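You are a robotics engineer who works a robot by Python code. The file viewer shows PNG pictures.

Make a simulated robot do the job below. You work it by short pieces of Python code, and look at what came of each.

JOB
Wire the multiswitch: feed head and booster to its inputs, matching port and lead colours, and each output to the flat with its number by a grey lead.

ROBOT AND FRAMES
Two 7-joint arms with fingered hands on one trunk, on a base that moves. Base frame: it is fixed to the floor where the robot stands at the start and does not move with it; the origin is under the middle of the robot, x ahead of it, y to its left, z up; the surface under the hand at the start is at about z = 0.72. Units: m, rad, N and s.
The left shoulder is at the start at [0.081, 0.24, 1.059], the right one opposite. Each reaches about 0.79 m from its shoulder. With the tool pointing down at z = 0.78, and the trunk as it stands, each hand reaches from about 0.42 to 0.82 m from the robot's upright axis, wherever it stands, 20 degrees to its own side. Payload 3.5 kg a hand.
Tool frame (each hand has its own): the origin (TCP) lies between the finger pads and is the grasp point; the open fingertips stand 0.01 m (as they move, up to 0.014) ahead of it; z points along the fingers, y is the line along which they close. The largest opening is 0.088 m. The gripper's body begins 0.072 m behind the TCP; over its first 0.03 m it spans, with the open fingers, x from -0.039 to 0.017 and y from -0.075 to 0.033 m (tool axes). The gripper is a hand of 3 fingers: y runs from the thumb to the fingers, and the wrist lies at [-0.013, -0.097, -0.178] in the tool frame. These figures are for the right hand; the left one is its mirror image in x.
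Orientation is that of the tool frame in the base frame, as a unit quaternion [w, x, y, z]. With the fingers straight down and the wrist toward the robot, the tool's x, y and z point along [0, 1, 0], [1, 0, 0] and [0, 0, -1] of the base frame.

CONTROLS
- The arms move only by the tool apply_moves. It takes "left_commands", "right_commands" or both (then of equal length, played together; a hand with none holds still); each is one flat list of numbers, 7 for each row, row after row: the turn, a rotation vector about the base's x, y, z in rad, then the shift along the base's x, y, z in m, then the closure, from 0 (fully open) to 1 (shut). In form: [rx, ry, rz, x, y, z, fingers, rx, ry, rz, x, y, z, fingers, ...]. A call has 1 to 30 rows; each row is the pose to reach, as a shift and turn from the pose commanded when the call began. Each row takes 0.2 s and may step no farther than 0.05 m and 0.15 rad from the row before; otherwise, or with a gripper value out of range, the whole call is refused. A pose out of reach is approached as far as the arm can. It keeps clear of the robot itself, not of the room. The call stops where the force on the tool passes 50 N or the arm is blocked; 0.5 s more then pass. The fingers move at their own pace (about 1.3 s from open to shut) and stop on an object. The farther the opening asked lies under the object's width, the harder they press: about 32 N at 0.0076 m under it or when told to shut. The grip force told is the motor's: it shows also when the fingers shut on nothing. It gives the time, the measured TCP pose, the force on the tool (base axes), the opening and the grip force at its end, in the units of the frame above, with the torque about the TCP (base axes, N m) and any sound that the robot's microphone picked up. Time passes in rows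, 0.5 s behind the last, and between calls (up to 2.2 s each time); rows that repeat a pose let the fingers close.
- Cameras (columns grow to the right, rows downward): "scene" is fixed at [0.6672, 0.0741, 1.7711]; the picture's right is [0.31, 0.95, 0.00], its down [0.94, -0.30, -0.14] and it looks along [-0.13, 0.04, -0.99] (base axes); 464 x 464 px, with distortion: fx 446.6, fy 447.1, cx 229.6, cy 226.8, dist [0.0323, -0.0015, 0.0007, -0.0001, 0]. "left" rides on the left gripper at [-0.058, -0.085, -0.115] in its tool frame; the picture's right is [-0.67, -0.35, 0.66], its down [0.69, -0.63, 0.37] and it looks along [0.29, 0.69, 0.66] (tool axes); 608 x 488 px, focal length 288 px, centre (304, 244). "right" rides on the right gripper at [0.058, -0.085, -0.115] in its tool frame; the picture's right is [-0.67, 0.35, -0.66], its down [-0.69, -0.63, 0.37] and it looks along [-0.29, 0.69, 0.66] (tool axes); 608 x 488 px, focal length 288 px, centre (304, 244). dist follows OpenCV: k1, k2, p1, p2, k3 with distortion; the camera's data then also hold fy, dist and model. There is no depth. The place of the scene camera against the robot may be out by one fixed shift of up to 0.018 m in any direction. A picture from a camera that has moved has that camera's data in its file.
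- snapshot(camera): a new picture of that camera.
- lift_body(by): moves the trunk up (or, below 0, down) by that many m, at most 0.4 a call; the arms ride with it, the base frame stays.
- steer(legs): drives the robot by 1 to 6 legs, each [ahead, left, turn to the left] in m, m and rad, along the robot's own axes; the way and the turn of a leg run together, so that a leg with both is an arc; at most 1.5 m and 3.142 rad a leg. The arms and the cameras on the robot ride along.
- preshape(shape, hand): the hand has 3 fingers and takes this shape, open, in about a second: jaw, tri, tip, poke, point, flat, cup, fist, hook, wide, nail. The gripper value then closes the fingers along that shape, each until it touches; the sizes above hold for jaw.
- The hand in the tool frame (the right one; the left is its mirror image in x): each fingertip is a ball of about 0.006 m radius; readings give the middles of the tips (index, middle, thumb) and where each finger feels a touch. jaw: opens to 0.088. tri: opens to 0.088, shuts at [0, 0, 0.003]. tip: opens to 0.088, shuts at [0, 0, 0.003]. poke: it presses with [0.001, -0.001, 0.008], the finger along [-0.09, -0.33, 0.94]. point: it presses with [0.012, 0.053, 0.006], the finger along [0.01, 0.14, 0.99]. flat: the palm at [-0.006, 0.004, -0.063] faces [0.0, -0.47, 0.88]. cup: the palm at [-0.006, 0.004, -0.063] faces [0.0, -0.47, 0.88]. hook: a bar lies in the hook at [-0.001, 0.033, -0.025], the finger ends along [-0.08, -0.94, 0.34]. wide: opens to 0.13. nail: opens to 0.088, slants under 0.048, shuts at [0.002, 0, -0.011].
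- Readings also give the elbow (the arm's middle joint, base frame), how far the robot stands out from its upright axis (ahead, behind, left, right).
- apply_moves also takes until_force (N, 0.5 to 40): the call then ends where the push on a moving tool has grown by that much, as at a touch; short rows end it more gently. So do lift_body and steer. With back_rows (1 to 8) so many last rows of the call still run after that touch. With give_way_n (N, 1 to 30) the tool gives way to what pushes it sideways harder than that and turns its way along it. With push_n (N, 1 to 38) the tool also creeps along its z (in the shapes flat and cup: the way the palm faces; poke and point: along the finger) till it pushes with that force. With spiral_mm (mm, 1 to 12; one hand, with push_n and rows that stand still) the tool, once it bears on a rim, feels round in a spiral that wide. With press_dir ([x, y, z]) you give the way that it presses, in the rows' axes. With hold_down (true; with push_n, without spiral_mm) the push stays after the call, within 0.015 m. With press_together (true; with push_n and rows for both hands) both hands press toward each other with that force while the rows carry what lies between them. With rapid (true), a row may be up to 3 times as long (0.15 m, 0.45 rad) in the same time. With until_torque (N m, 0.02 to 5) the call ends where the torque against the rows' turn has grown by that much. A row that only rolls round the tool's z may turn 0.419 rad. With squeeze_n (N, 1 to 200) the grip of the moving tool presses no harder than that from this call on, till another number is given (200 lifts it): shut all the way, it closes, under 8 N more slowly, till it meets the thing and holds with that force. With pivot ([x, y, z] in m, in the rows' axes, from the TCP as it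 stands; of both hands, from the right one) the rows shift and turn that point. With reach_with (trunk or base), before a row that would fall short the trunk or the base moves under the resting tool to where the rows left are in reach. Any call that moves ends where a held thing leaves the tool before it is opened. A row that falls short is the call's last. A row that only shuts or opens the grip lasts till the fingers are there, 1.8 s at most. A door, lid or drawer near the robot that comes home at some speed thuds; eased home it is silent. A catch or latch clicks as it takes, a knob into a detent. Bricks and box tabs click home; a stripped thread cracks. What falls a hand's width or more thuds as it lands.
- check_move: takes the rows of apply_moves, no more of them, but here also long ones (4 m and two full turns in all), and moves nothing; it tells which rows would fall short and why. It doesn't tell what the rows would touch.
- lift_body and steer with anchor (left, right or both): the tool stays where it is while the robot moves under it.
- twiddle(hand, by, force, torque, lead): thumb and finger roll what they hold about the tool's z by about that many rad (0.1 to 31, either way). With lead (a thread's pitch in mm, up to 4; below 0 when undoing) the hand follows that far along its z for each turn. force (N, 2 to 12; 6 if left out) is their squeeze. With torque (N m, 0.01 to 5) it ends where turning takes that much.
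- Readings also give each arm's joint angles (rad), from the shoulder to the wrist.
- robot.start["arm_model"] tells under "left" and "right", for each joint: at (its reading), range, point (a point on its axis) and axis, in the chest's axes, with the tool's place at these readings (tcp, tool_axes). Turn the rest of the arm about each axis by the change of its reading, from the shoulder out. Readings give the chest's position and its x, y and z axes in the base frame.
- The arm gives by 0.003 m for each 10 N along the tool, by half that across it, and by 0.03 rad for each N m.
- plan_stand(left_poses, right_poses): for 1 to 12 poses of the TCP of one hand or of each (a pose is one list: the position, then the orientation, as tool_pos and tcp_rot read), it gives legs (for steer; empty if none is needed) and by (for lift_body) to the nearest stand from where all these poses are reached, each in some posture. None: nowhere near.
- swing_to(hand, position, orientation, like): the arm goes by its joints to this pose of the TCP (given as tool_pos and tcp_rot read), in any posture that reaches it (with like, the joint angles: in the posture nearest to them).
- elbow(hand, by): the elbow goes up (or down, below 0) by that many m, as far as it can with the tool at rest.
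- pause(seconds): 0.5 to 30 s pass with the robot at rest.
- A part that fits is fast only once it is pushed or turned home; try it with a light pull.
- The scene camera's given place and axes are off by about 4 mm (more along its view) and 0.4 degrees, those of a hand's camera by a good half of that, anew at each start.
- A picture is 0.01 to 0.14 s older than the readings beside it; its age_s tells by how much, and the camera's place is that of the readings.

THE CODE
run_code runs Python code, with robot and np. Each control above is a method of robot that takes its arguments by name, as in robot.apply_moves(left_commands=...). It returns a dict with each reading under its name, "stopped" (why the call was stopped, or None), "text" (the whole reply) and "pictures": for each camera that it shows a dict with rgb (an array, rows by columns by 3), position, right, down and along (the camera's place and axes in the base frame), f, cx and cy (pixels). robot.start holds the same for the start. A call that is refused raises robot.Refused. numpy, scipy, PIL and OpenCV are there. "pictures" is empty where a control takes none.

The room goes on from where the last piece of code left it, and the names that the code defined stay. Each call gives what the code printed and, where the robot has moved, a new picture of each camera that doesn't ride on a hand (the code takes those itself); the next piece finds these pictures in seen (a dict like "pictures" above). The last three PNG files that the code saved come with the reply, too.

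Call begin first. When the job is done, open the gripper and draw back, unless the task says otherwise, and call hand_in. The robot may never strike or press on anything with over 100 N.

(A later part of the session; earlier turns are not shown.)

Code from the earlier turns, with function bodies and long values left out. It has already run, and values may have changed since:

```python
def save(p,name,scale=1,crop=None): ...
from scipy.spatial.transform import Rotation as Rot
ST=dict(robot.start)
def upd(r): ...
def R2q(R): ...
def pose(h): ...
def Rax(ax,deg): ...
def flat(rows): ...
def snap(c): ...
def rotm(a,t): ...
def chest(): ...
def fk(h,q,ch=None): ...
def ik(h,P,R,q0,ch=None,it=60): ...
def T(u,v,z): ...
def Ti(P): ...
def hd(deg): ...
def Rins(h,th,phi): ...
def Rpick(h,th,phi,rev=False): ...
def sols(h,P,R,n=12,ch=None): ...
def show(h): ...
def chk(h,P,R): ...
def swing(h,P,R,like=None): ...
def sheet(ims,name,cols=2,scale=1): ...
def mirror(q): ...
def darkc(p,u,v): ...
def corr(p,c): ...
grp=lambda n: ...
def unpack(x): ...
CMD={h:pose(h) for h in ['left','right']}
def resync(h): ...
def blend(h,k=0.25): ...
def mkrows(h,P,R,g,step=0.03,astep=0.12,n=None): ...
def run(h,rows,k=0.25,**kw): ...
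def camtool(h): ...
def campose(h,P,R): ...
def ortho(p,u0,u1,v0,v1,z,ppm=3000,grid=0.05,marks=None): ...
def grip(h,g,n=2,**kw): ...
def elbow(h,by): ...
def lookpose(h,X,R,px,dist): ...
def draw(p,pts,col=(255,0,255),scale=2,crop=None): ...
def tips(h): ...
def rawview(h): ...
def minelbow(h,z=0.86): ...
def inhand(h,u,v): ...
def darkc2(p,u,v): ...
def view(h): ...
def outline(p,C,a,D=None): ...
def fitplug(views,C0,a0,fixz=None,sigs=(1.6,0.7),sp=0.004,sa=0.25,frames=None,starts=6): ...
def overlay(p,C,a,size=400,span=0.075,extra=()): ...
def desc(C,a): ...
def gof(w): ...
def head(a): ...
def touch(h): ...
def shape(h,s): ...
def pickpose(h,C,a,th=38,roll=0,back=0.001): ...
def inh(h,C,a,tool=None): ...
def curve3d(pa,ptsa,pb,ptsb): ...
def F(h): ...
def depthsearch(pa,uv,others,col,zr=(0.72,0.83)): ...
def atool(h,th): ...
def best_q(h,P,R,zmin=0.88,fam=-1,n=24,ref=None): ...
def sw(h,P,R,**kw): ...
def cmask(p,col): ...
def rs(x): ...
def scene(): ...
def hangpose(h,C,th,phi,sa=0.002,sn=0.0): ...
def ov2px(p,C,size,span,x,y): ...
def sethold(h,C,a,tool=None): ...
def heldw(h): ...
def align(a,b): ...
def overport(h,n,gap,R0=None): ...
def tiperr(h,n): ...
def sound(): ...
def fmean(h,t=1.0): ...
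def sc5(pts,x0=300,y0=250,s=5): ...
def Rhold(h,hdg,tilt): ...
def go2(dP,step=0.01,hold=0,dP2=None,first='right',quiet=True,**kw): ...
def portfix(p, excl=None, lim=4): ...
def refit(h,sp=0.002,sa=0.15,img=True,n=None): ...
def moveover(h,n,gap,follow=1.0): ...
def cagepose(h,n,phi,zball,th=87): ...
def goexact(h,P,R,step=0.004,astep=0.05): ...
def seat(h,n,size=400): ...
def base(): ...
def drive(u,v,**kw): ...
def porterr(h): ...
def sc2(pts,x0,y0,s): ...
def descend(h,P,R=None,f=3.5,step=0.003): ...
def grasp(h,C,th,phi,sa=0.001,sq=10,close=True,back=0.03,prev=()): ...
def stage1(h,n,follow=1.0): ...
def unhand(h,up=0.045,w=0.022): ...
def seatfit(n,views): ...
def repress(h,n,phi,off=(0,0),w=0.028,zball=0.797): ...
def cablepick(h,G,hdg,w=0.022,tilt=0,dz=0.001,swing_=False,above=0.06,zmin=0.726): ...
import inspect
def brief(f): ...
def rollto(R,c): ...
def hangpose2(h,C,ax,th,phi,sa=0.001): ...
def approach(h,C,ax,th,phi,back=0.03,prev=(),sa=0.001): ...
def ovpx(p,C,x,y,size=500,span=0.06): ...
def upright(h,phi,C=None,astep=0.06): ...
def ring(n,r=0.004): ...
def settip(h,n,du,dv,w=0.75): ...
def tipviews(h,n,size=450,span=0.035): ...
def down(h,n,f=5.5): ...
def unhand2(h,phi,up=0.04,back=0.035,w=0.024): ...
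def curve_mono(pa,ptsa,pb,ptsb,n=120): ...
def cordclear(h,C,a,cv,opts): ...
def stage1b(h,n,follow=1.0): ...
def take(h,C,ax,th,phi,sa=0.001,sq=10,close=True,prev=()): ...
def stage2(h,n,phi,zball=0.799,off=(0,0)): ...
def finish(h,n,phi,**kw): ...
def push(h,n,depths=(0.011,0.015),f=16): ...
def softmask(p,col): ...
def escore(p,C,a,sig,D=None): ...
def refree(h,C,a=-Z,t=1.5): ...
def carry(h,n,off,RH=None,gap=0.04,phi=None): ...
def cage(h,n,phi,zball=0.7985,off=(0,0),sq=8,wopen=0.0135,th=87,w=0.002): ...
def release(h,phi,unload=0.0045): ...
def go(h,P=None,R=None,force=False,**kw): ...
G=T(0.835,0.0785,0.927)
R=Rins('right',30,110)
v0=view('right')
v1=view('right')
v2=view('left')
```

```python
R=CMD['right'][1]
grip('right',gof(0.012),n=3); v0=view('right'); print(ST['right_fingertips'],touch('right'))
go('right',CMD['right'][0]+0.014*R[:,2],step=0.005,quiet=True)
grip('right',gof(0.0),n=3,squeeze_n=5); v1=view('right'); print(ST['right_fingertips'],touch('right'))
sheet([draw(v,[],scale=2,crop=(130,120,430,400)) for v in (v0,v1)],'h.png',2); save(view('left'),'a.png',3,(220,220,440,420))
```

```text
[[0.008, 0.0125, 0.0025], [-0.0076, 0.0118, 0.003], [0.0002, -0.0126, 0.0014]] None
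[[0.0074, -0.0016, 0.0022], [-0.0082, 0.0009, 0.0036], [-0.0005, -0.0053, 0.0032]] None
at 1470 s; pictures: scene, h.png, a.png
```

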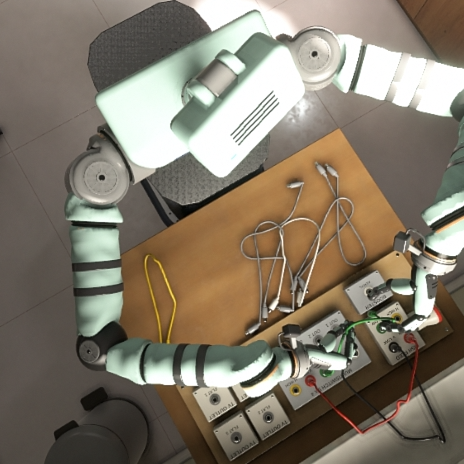

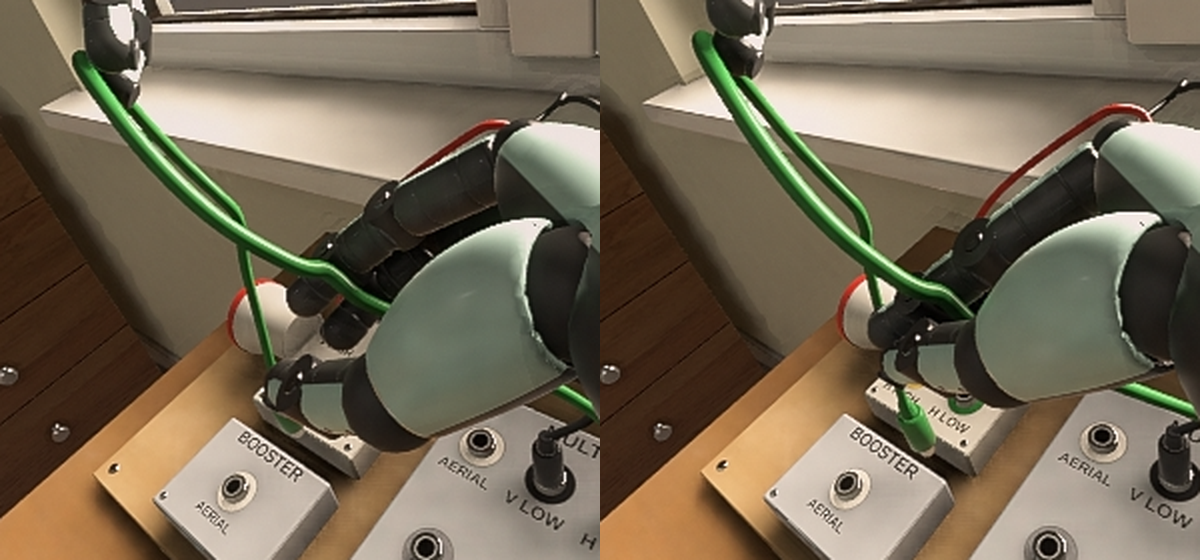

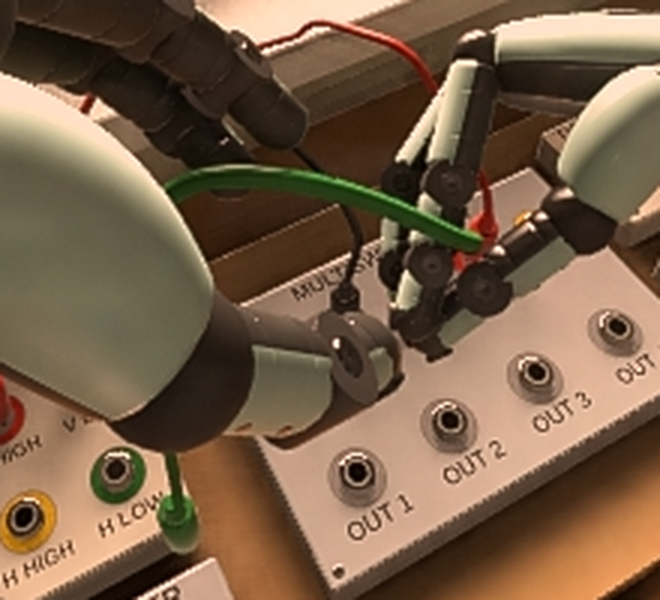

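```python
go('left',CMD['left'][0]+T(0.02,-0.005,0.03),step=0.004,until_force=3); v0=view('right')
go('left',CMD['left'][0]+T(0.01,0.06,0.03),step=0.008,until_force=3,hold=2); v1=view('right')
sheet([v0,v1],'h.png')
```

```text
left T [0.8357 0.1314 1.0337] F [ 0.5 -0.3 -0.6] w 0.0365 gf 0.1 q [ 1.85  1.13 -0.77  1.7   1.95 -1.4   1.6 ] el [0.6  0.47 1.03] stop None
left T [0.8469 0.1912 1.0639] F [ 1.4  0.5 -0.3] w 0.0365 gf 0.1 q [ 1.85  1.22 -0.71  1.58  2.11 -1.48  1.45] el [0.58 0.48 1.03] stop None
at 1480 s; pictures: scene, h.png
```

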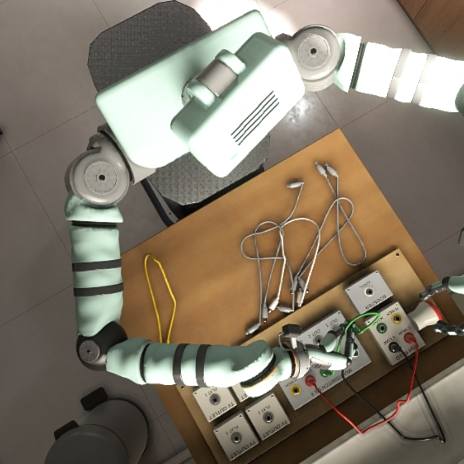

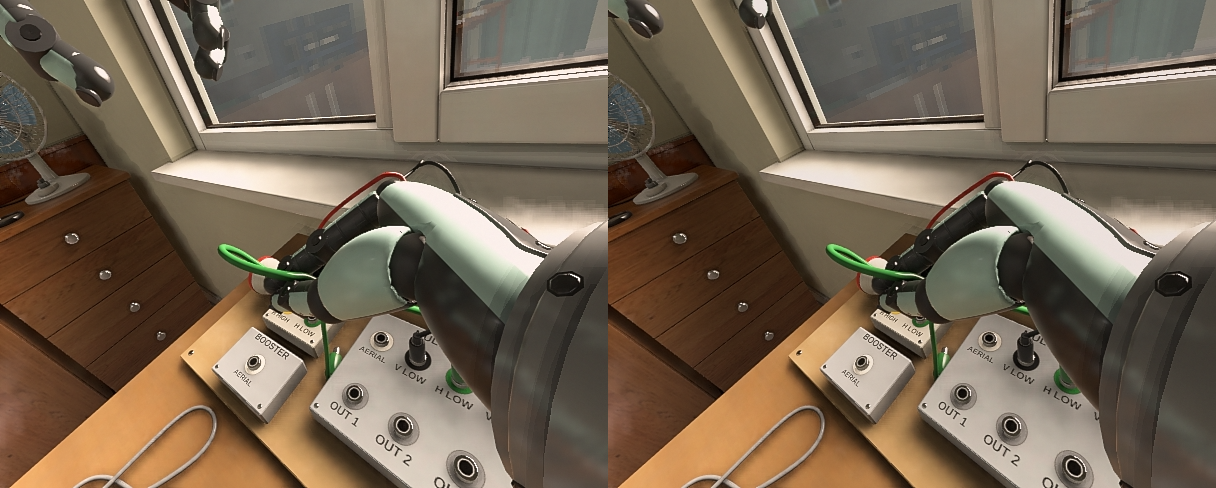

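```python
go('left',T(0.84,0.33,0.98),Rins('left',50,-95),quiet=True)
go('left',T(0.83,0.32,0.89),Rins('left',35,-90),quiet=True,hold=2); v0=view('left')
go('right',T(0.84,0.13,0.945),Rins('right',35,100),step=0.006,until_force=3,hold=2); v1=view('left')
sheet([v0,v1,view('right')],'h.png')
```

```text
right T [0.8388 0.1276 0.9445] F [ 0.2 -0.5 -0.2] w 0.0 gf 5.6 q [ 1.75  0.86 -0.97  1.68  1.55 -0.85  1.65] el [ 0.64 -0.29  0.97] stop stopped in row 9 (right hand): the force on the tool changed by as much as was asked; the commanded pose now lies on the row's line, as far along as the tool got
at 1487 s; pictures: scene, h.png
```

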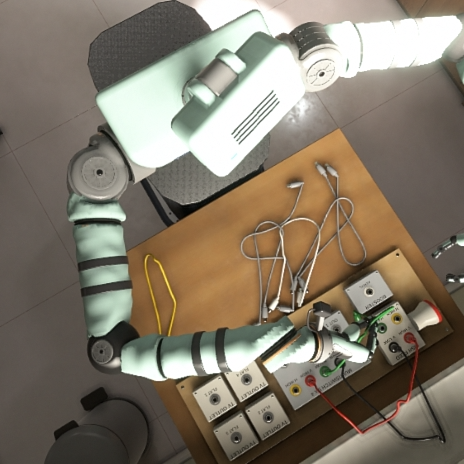

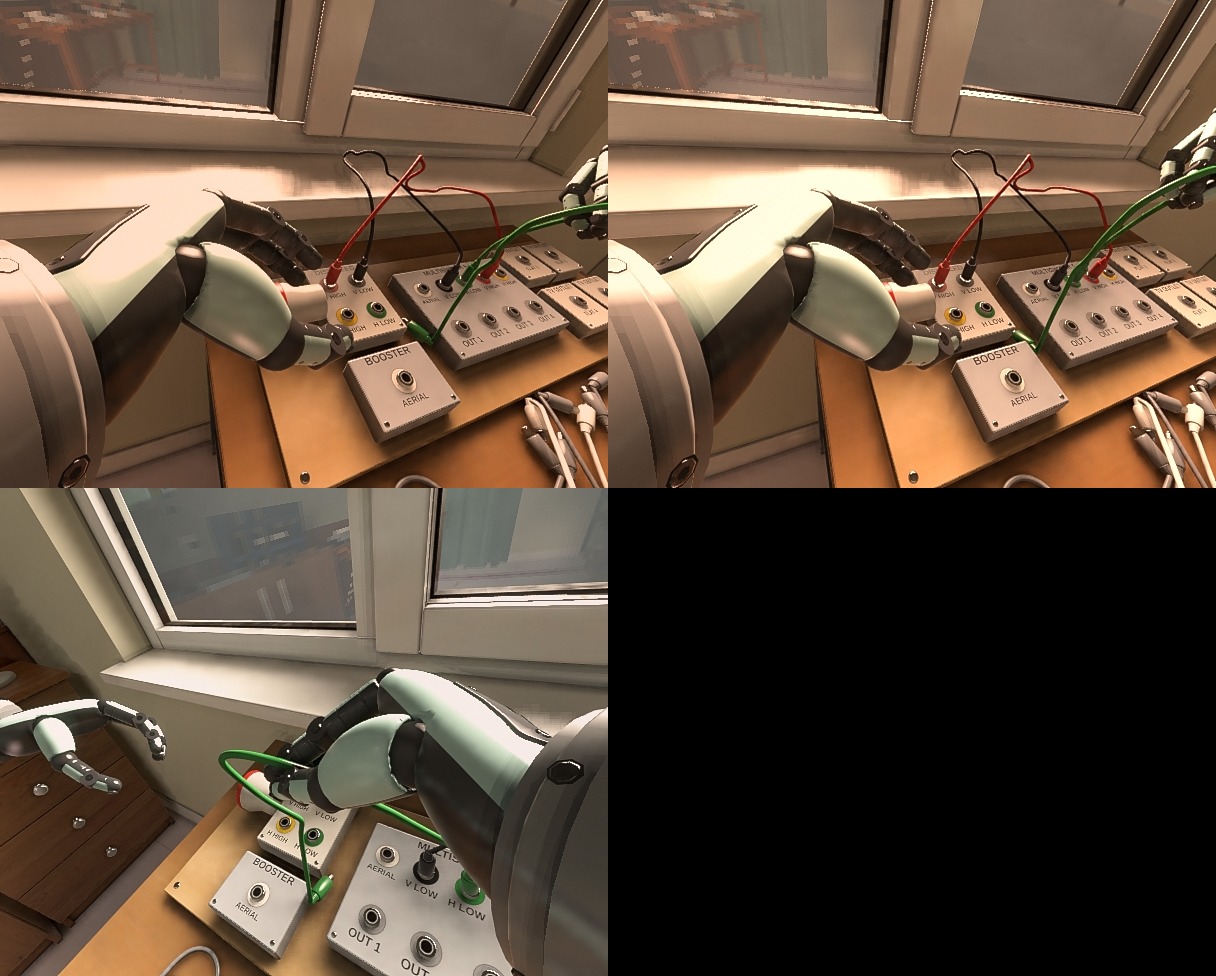

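```python
go('right',T(0.845,0.15,0.975),Rins('right',42,95),step=0.004,until_force=4,hold=2); print(np.round(Ti(fmean('right')),1)); v1=view('left'); v2=view('right')
go('right',T(0.85,0.165,1.0),Rins('right',45,92),step=0.004,until_force=4,hold=2); print(np.round(Ti(fmean('right')),1))
sheet([v1,v2,view('left'),view('right')],'h.png')
```

```text
right T [0.8417 0.1319 0.9507] F [ 1.2 -0.6 -1.8] w 0.0 gf 5.3 q [ 1.79  0.84 -0.99  1.67  1.53 -0.9   1.71] el [ 0.64 -0.28  0.98] stop stopped in row 4 (right hand): the force on the tool changed by as much as was asked; the commanded pose now lies on the row's line, as far along as the tool got
[ 0.3 -1.1 -1.1]
right T [0.8408 0.1328 0.9529] F [ 1.5 -1.2 -1.7] w 0.0 gf 4.8 q [ 1.82  0.84 -1.    1.67  1.53 -0.94  1.75] el [ 0.64 -0.28  0.98] stop stopped in row 3 (right hand): the force on the tool changed by as much as was asked; the commanded pose now lies on the row's line, as far along as the tool got
[ 0.7 -1.  -2.3]
at 1491 s; pictures: scene, h.png
```

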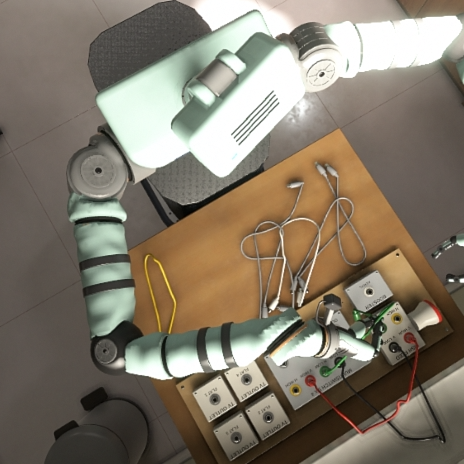

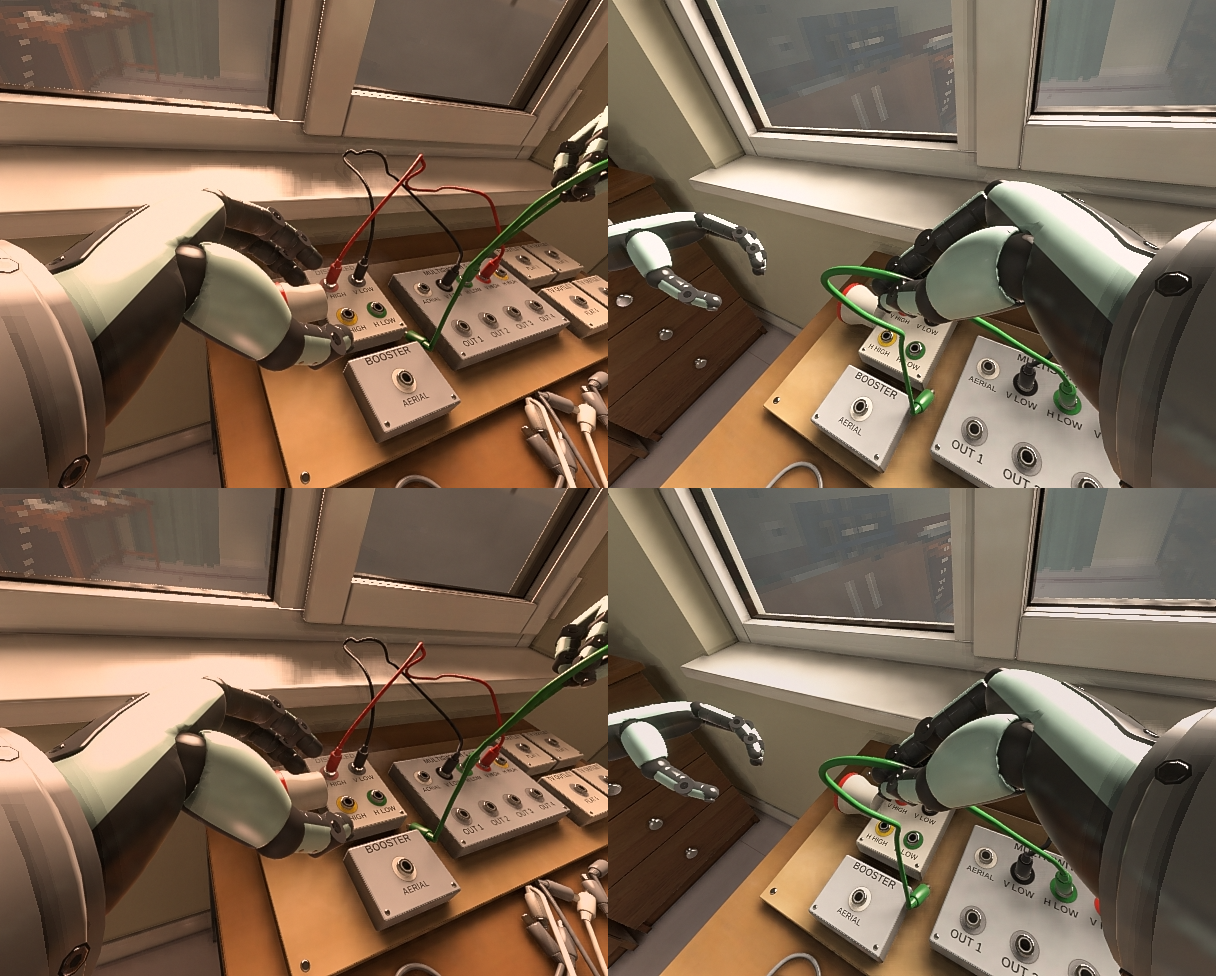

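```python
go('right',CMD['right'][0]+T(0.003,-0.008,-0.008),step=0.004,quiet=True)
go('right',CMD['right'][0]+0.006*CMD['right'][1][:,2],g=gof(0.006),step=0.003,quiet=True,hold=1)
grip('right',gof(0.002),n=3); print(ST['right_fingertips'],touch('right'),ST['right_finger_force']); v0=view('right')
go('right',T(0.845,0.15,0.975),Rins('right',35,95),step=0.004,until_force=3.5,hold=2); print(np.round(Ti(fmean('right')),1)); v1=view('right')
sheet([draw(v,[],scale=2,crop=(130,170,430,450)) for v in (v0,v1)],'h.png',2)
```

```text
[[0.0066, 0.0073, 0.0043], [-0.007, 0.0071, 0.0039], [0.0003, -0.007, 0.0016]] None 0.0
right T [0.8449 0.1496 0.9748] F [0.3 0.3 0. ] w 0.0014 gf 0.0 q [ 1.86  0.8  -1.    1.66  1.44 -0.96  1.9 ] el [ 0.65 -0.26  0.99] stop None
[ 0.2 -0.4 -0.2]
at 1499 s; pictures: scene, h.png
```

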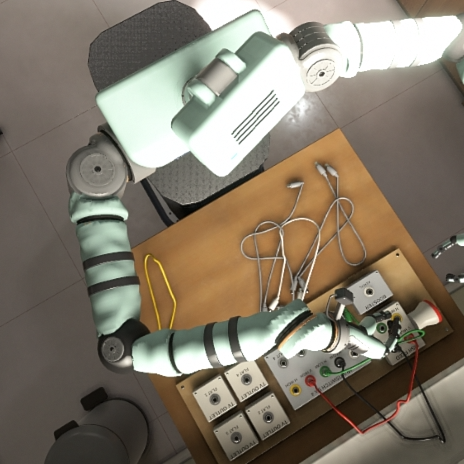

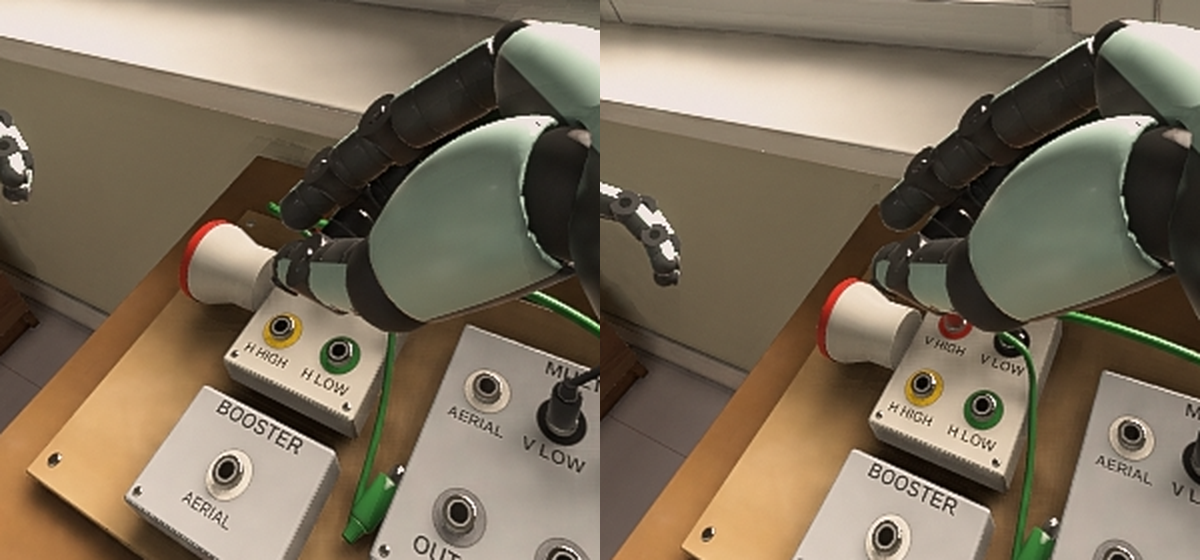

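```python
go('right',T(0.83,0.03,0.92),Rins('right',55,95),g=gof(0.025),hold=2)
go('left',T(0.86,0.30,0.87),Rins('left',45,-90),quiet=True,hold=2)
vr=portfix(view('right')); vl=portfix(view('left')); s=scene()
save(vl,'a.png',3,(280,100,608,380)); save(vr,'b.png',3,(60,70,360,350)); save(s,'s.png',5,(310,280,460,430))
```

```text
right T [0.8309 0.0293 0.9219] F [0.5 0.4 0.1] w 0.0228 gf 0.1 q [ 1.82  1.09 -1.05  1.86  1.62 -1.16  1.73] el [ 0.61 -0.34  1.  ] stop None
at 1502 s; pictures: scene, a.png, b.png, s.png
```

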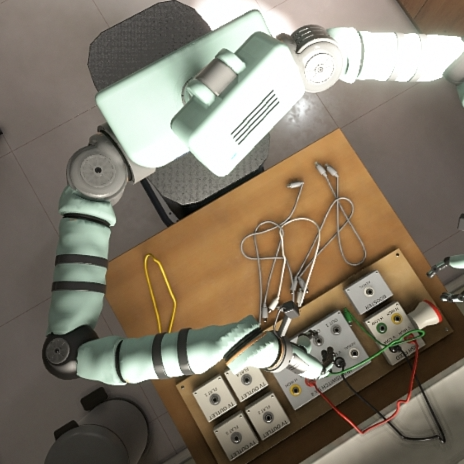

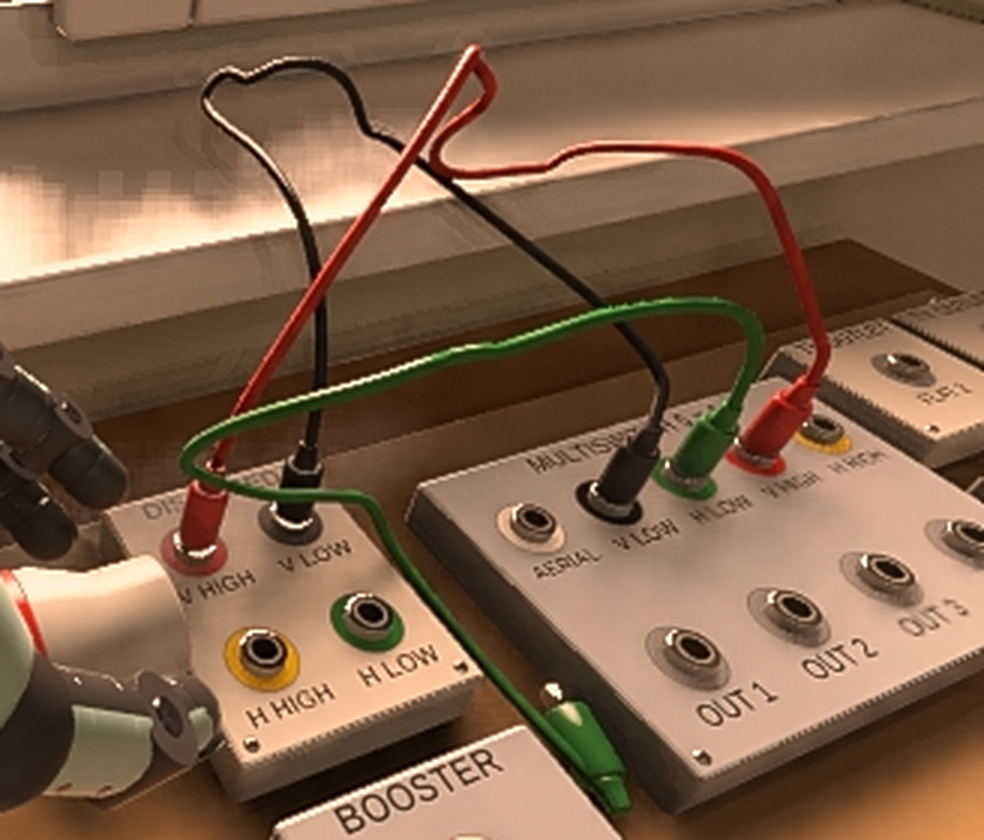

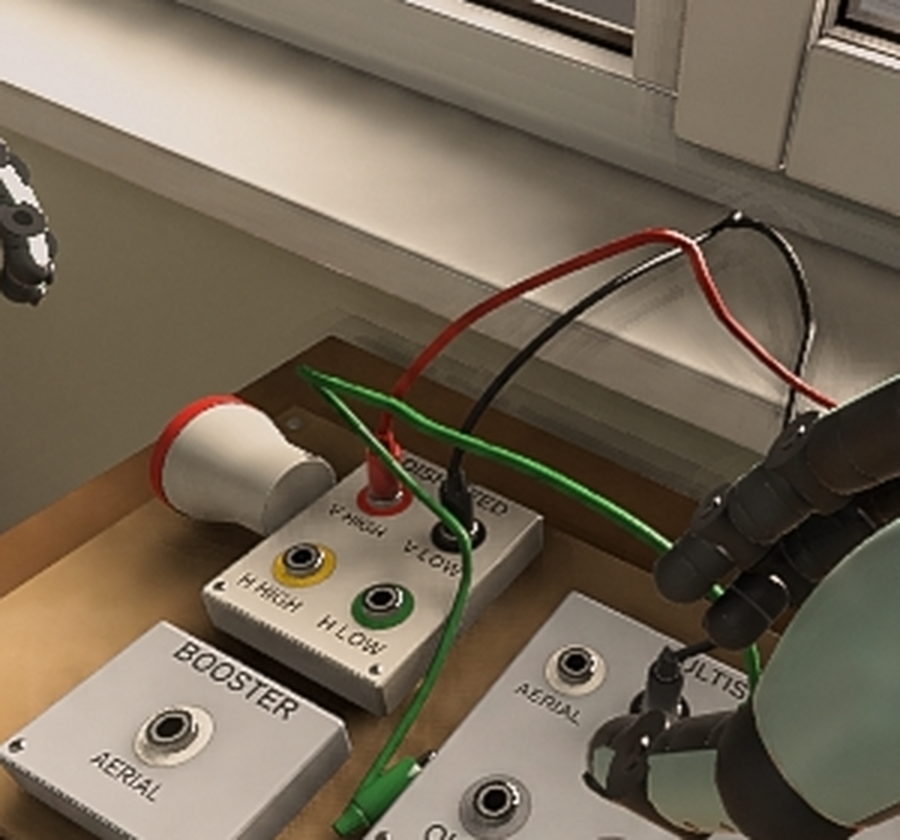

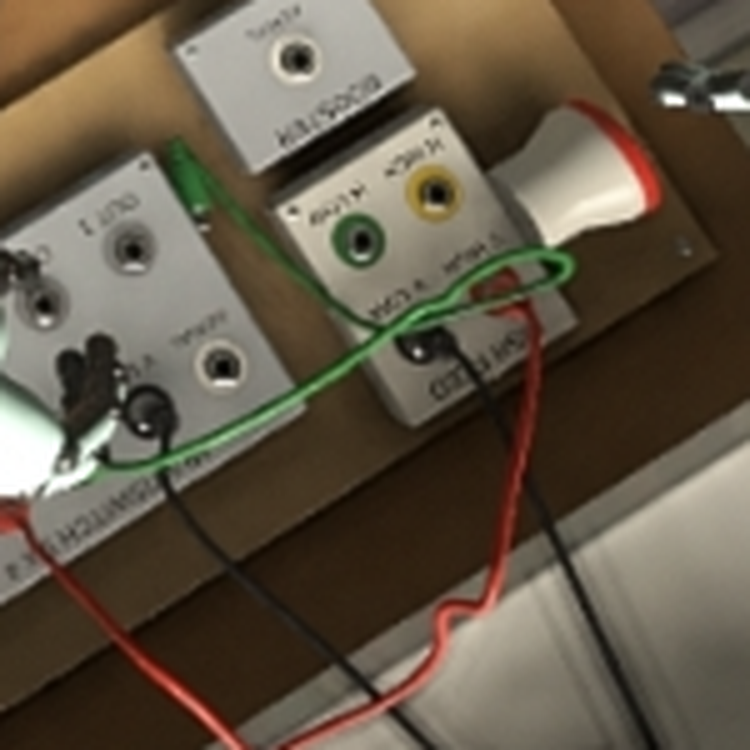

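```python
pl=sc2([(620,310),(540,337),(470,355),(380,378),(300,400),(240,422),(198,443),(188,465),(215,483),(280,495),(360,497),(400,560),(470,660),(560,745)],280,100,3)
pr=sc2([(670,548),(600,505),(520,462),(440,430),(395,405),(340,385),(305,372),(325,392),(365,432),(410,480),(462,532),(465,590),(430,690),(385,770),(345,825)],60,70,3)
cv=curve_mono(vl,pl,vr,pr,200)
go('left',T(0.84,0.34,0.90),quiet=True)
drive(0.21,0.14)
```

```text
0 [0.9055 0.1349 0.8664] s 0.000 e 0.3
1 [0.9112 0.1528 0.8584] s 0.020 e 0.5
2 [0.9193 0.166  0.8496] s 0.038 e 0.0
3 [0.929  0.1861 0.8396] s 0.063 e 0.0
4 [0.9391 0.2042 0.8283] s 0.086 e 0.4
5 [0.9387 0.2245 0.8261] s 0.107 e 0.0
6 [0.9371 0.2388 0.8234] s 0.121 e 0.1
7 [0.9451 0.2362 0.8062] s 0.141 e 0.3
8 [0.9478 0.2234 0.7915] s 0.160 e 0.0
9 [0.9446 0.1984 0.78  ] s 0.188 e 0.2
10 [0.9361 0.1715 0.7785] s 0.216 e 0.7
11 [0.9197 0.1603 0.7581] s 0.245 e 0.2
12 [0.885  0.1513 0.7403] s 0.285 e 1.1
13 [0.8511 0.144  0.7388] s 0.319 e 1.2
base [0.2104 0.1406 0.213 ] None
at 1504 s; pictures: scene
```

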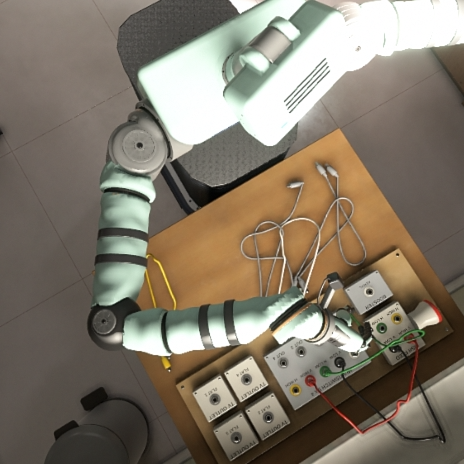

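```python
G=T(0.941,0.238,0.815); R=Rins('left',28,-90)
go('left',G-0.08*R[:,2],R,g=gof(0.016),quiet=True)
go('left',G-0.03*R[:,2],R,step=0.01,hold=2)
go('right',T(0.85,0.10,0.89),Rins('right',60,90),quiet=True,hold=2)
vl=portfix(view('left')); vr=portfix(view('right'))
sheet([draw(vl,[G],scale=4,crop=(280,220,430,370)),draw(vr,[G],scale=4,crop=(100,140,250,290))],'h.png',2)
```

```text
left T [0.9415 0.2654 0.828 ] F [ 0.2 -0.2 -0.3] w 0.0142 gf 0.1 q [ 1.27  0.94 -0.64  1.36  1.9  -0.73  0.88] el [0.58 0.55 0.87] stop None
at 1511 s; pictures: scene, h.png
```

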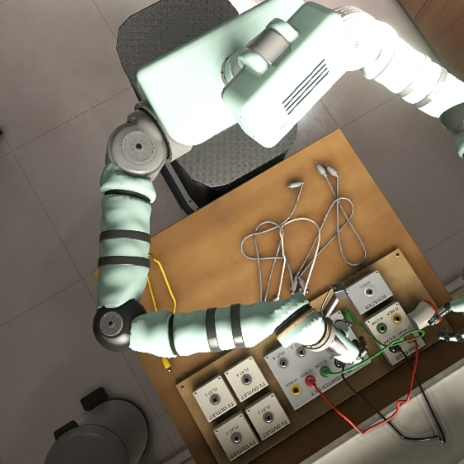

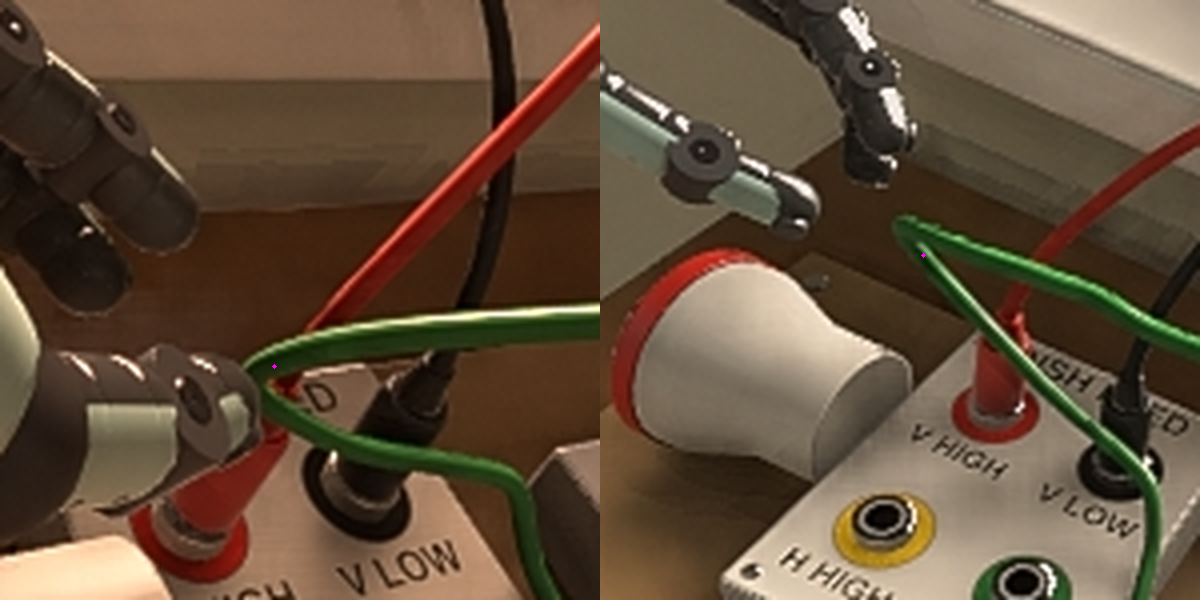

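```python
cv=curve_mono(vl,sc2([(380,330),(320,342),(280,357),(255,378),(268,405),(300,428),(350,448)],280,220,4),vr,sc2([(450,280),(400,263),(350,243),(320,228),(305,222),(303,232),(325,257),(360,295),(400,335)],100,140,4),160)
```

```text
0 [0.9315 0.2339 0.8335] s 0.000 e 0.0
1 [0.9357 0.2382 0.8266] s 0.009 e 0.0
2 [0.9397 0.2392 0.8187] s 0.018 e 0.0
3 [0.9443 0.2365 0.8079] s 0.030 e 0.0
4 [0.947  0.2272 0.7959] s 0.046 e 0.1
5 [0.9449 0.2206 0.7929] s 0.053 e 3.2
6 [0.9384 0.217  0.7984] s 0.062 e 8.3
at 1511 s; pictures: none, as the robot has not moved
```

```python
G=T(0.9397,0.2385,0.8187); R=rollto(Rins('left',25,-90),T(-0.35,0,0.93))
go('left',G-0.025*R[:,2],R,step=0.01,quiet=True)
go('left',G-0.001*R[:,2],R,step=0.005,hold=1,quiet=True); v0=view('left')
grip('left',1.0,n=6,squeeze_n=5); print(ST['left_fingertips'],touch('left'),ST['left_finger_force']); v1=view('left')
go('left',T(0.90,0.22,0.865),step=0.006,until_force=4,hold=1); v2=view('left')
sheet([draw(v,[],scale=3,crop=(260,200,460,400)) for v in (v0,v1,v2)],'h.png',3,0.75); save(view('right'),'a.png')
```

```text
[[-0.0092, 0.0008, 0.0022], [0.0058, 0.0041, 0.0052], [-0.0008, -0.0064, 0.0046]] None 4.6
left T [0.9    0.2203 0.8658] F [-1.   0.5 -0.2] w 0.0001 gf 4.9 q [ 1.3   1.03 -0.8   1.54  2.32 -0.39  0.17] el [0.58 0.57 0.89] stop None
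at 1520 s; pictures: scene, h.png, a.png
```

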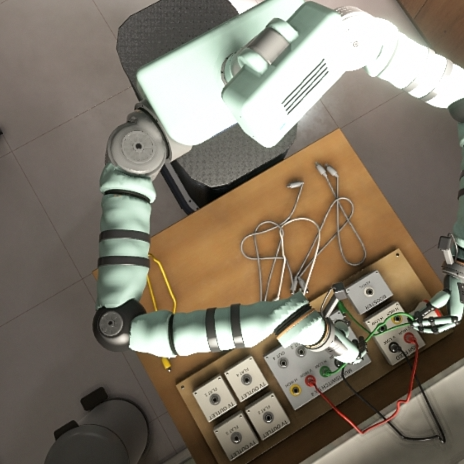

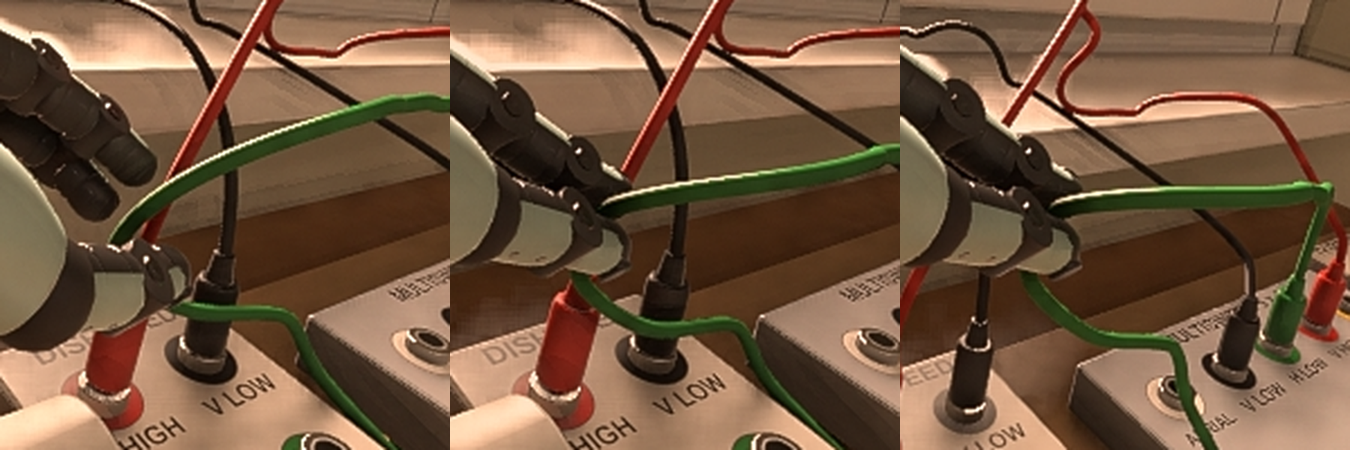

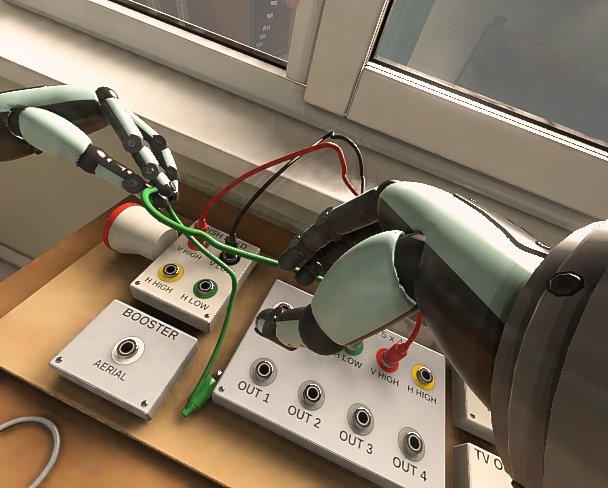

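```python
go('right',T(0.80,0.0,0.90),Rins('right',65,95),quiet=True)
go('right',T(0.76,-0.03,0.85),Rins('right',68,100),g=gof(0.032),quiet=True)
go('left',T(0.84,0.17,0.93),Rins('left',35,-90),step=0.008,astep=0.05,until_force=4,quiet=True)
go('left',T(0.795,0.125,0.985),Rins('left',35,-90),step=0.006,astep=0.05,until_force=4,hold=4)
upd(robot.pause(seconds=1.5))
vl=portfix(view('left')); vr=portfix(view('right')); sheet([vl,vr],'h.png')
```

```text
left T [0.7954 0.125  0.9843] F [ 2.  -0.7 -4.2] w 0.0001 gf 4.6 q [ 2.96  0.93 -2.49  2.    2.62  0.17  0.93] el [0.52 0.45 1.23] stop None
at 1536 s; pictures: scene, h.png
```

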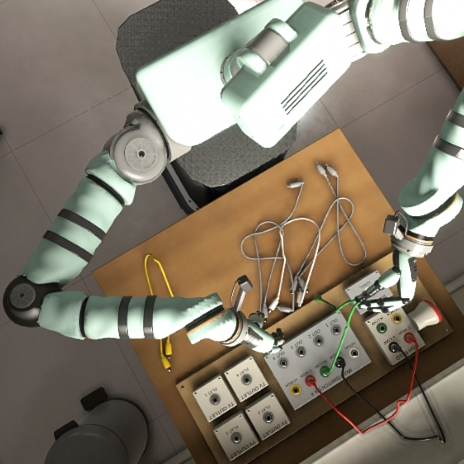

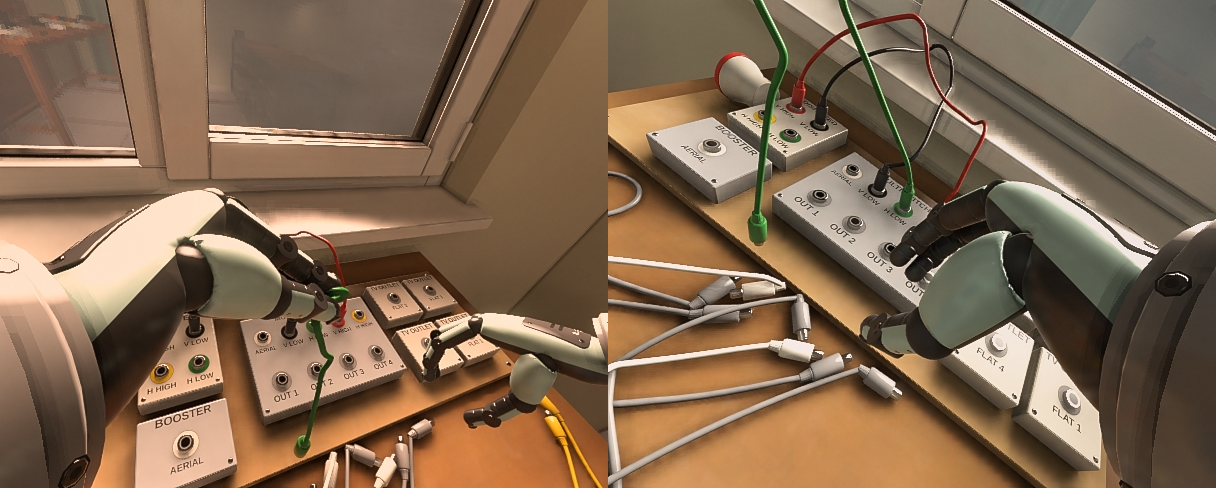

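```python
go('left',CMD['left'][0]+T(0.012,-0.015,-0.004),step=0.005,hold=1)
elbow('left',-0.2); resync('left'); print(np.round(Ti(fmean('left')),1))
vl=portfix(view('left')); vr=portfix(view('right')); sheet([vl,vr],'h.png')
```

```text
left T [0.8066 0.1091 0.9808] F [-0.   0.4  0.6] w 0.0001 gf 4.9 q [ 2.91  0.88 -2.46  1.93  2.62  0.17  0.94] el [0.53 0.44 1.22] stop None
left T [0.8065 0.1087 0.9813] F [ 0.2  0.8 -0.1] w 0.0001 gf 5.0 q [ 2.89  0.9  -2.43  1.94  2.78  0.16  0.77] el [0.53 0.44 1.22] stop None
[ 0.2  0.2 -0.2]
at 1542 s; pictures: scene, h.png
```

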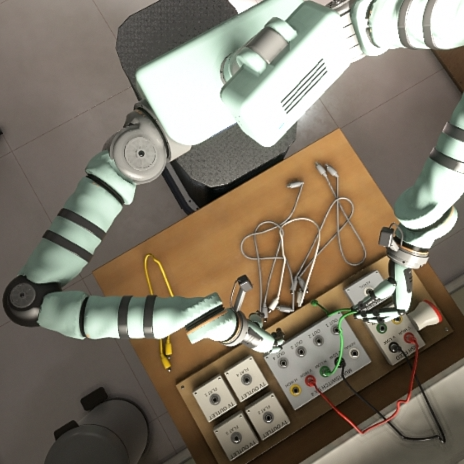

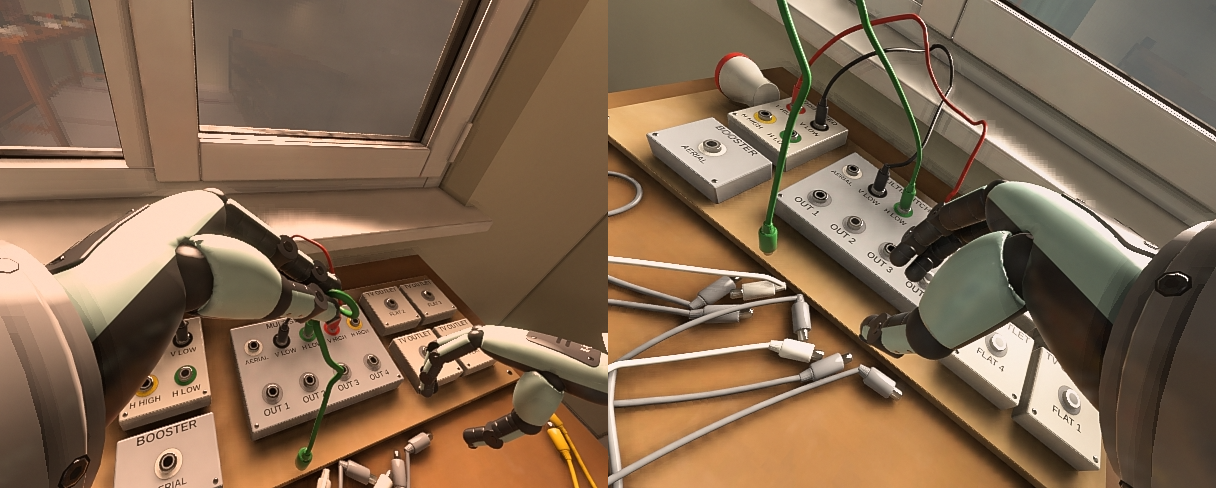

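```python
go('left',None,Rins('left',52,-90),astep=0.04)
elbow('left',-0.15); resync('left')
upd(robot.pause(seconds=2))
vl=portfix(view('left')); vr=portfix(view('right')); sheet([vl,vr],'h.png'); print(F('left'))
```

```text
REFUSED left hand would fall short: row 5, 6, 7, 8 (row 5: joint 1, 5 at its end (1 is at the shoulder); short by 0.002 m and 0.052 rad; another posture of the arm reaches the last pose; with reach_with the robot looks for a place from which the rows are in reach)
Traceback (most recent call last):
  File "code268", line 1, in <module>
    go('left',None,Rins('left',52,-90),astep=0.04)
    ~~^^^^^^^^^^^^^^^^^^^^^^^^^^^^^^^^^^^^^^^^^^^^
  File "code251", line 6, in go
    if 'every row' not in c: print('REFUSED',c); raise RuntimeError('short')
                                                 ^^^^^^^^^^^^^^^^^^^^^^^^^^^
RuntimeError: short
at 1542 s; pictures: scene
```

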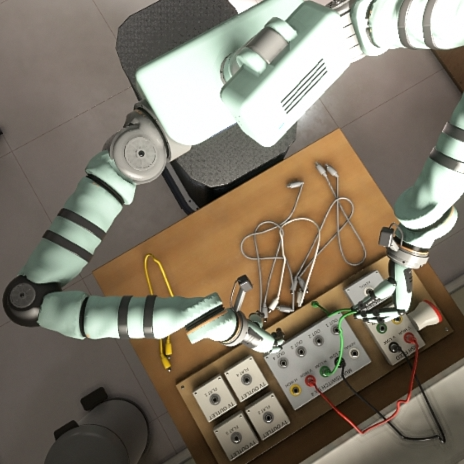

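```python
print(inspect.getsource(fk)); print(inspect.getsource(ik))
def posfix(h,q,P):
    q=q.copy()
    for it in range(30):
        p=fk(h,q)[0]; e=P-p
        if np.linalg.norm(e)<1e-5: break
        J=np.array([(fk(h,q+1e-4*np.eye(7)[i])[0]-p)/1e-4 for i in range(7)]).T
        q+=np.linalg.pinv(J)@e
    return q
h='left'; q0=np.array(ST[h+'_joint angles']); P0=fk(h,q0)[0]; print('fk err',P0-pose(h)[0])
Rt=Rins('left',40,-90); qs=best_q(h,P0,Rt,zmin=0.95)[2]; print(qs)
path=[posfix(h,q0+(qs-q0)*t,P0) for t in np.linspace(0,1,9)]
for q in path: print(np.round(q,2),'dev %.0f'%np.degrees(Rot.from_matrix(fk(h,q)[1]@Rt.T).magnitude()),np.round(Ti(fk(h,q)[2][3]),2))
```

```text
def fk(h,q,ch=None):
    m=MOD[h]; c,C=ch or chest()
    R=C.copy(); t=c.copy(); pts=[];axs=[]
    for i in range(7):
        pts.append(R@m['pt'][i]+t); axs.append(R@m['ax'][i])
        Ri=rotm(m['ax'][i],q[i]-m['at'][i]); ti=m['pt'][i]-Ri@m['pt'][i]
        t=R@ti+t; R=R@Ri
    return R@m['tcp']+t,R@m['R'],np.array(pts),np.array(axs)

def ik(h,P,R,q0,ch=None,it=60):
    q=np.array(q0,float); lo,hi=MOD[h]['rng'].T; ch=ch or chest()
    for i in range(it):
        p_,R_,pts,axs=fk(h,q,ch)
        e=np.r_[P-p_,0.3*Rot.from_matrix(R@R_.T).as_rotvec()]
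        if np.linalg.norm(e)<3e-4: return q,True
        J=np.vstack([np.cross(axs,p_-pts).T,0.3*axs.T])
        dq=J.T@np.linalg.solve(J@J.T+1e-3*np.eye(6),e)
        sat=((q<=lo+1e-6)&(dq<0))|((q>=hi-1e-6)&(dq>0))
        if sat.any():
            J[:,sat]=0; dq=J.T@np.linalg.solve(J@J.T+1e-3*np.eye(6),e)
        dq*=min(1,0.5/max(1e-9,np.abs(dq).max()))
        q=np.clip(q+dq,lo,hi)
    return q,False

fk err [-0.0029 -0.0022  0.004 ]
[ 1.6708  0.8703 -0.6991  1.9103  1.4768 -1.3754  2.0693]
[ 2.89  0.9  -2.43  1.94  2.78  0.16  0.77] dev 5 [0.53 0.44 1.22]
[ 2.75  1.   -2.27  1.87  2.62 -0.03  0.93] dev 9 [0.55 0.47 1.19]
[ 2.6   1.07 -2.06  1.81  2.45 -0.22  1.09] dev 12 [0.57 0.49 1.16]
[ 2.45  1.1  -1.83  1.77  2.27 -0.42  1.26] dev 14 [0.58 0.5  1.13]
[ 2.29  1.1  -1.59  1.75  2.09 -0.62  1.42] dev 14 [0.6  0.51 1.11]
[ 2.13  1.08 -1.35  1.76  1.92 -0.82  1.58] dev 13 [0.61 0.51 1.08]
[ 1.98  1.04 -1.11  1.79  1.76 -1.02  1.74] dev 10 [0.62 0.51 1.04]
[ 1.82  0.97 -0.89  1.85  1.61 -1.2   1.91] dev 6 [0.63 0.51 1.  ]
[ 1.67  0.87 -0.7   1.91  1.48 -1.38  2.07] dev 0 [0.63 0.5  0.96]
at 1542 s; pictures: none, as the robot has not moved
```

```python
def reposture(h,Rt=None,zmin=0.95,n=4):
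    q0=np.array(ST[h+'_joint angles']); P0,R0=fk(h,q0)[:2]; Pm,Rm=pose(h); dR=Rm@R0.T
    Rt=Rm if Rt is None else Rt; qs=best_q(h,P0,dR.T@Rt,zmin=zmin)[2]
    for t in np.linspace(0,1,n+1)[1:]:
        q=posfix(h,q0+(qs-q0)*t,P0); swing(h,Pm,dR@fk(h,q)[1],q)
    resync(h)
reposture('left',Rins('left',40,-90))
upd(robot.pause(seconds=2))
vl=portfix(view('left')); vr=portfix(view('right')); sheet([vl,vr],'h.png'); print(F('left'))
```

```text
left T [0.8052 0.1093 0.9823] F [ 0.2 -0.8  0.3] w 0.0001 gf 5.1 q [ 2.61  1.06 -2.06  1.81  2.43 -0.22  1.1 ] el [0.57 0.49 1.16] stop None
left T [0.807  0.1087 0.9815] F [ 0.6 -1.2 -0.2] w 0.0001 gf 5.1 q [ 2.33  1.1  -1.65  1.74  2.13 -0.58  1.38] el [0.59 0.51 1.11] stop None
left T [0.8067 0.1084 0.982 ] F [ 0.3 -1.1 -0.8] w 0.0001 gf 5.0 q [ 2.    1.04 -1.12  1.79  1.77 -1.01  1.75] el [0.62 0.51 1.04] stop None
left T [0.8062 0.1089 0.9812] F [ 0.8 -0.2  0.2] w 0.0001 gf 4.9 q [ 1.87  1.02 -1.01  1.92  1.47 -1.1   2.1 ] el [0.62 0.52 1.02] stop None
[-0.9 -0.9  0.3]
at 1551 s; pictures: scene, h.png
```

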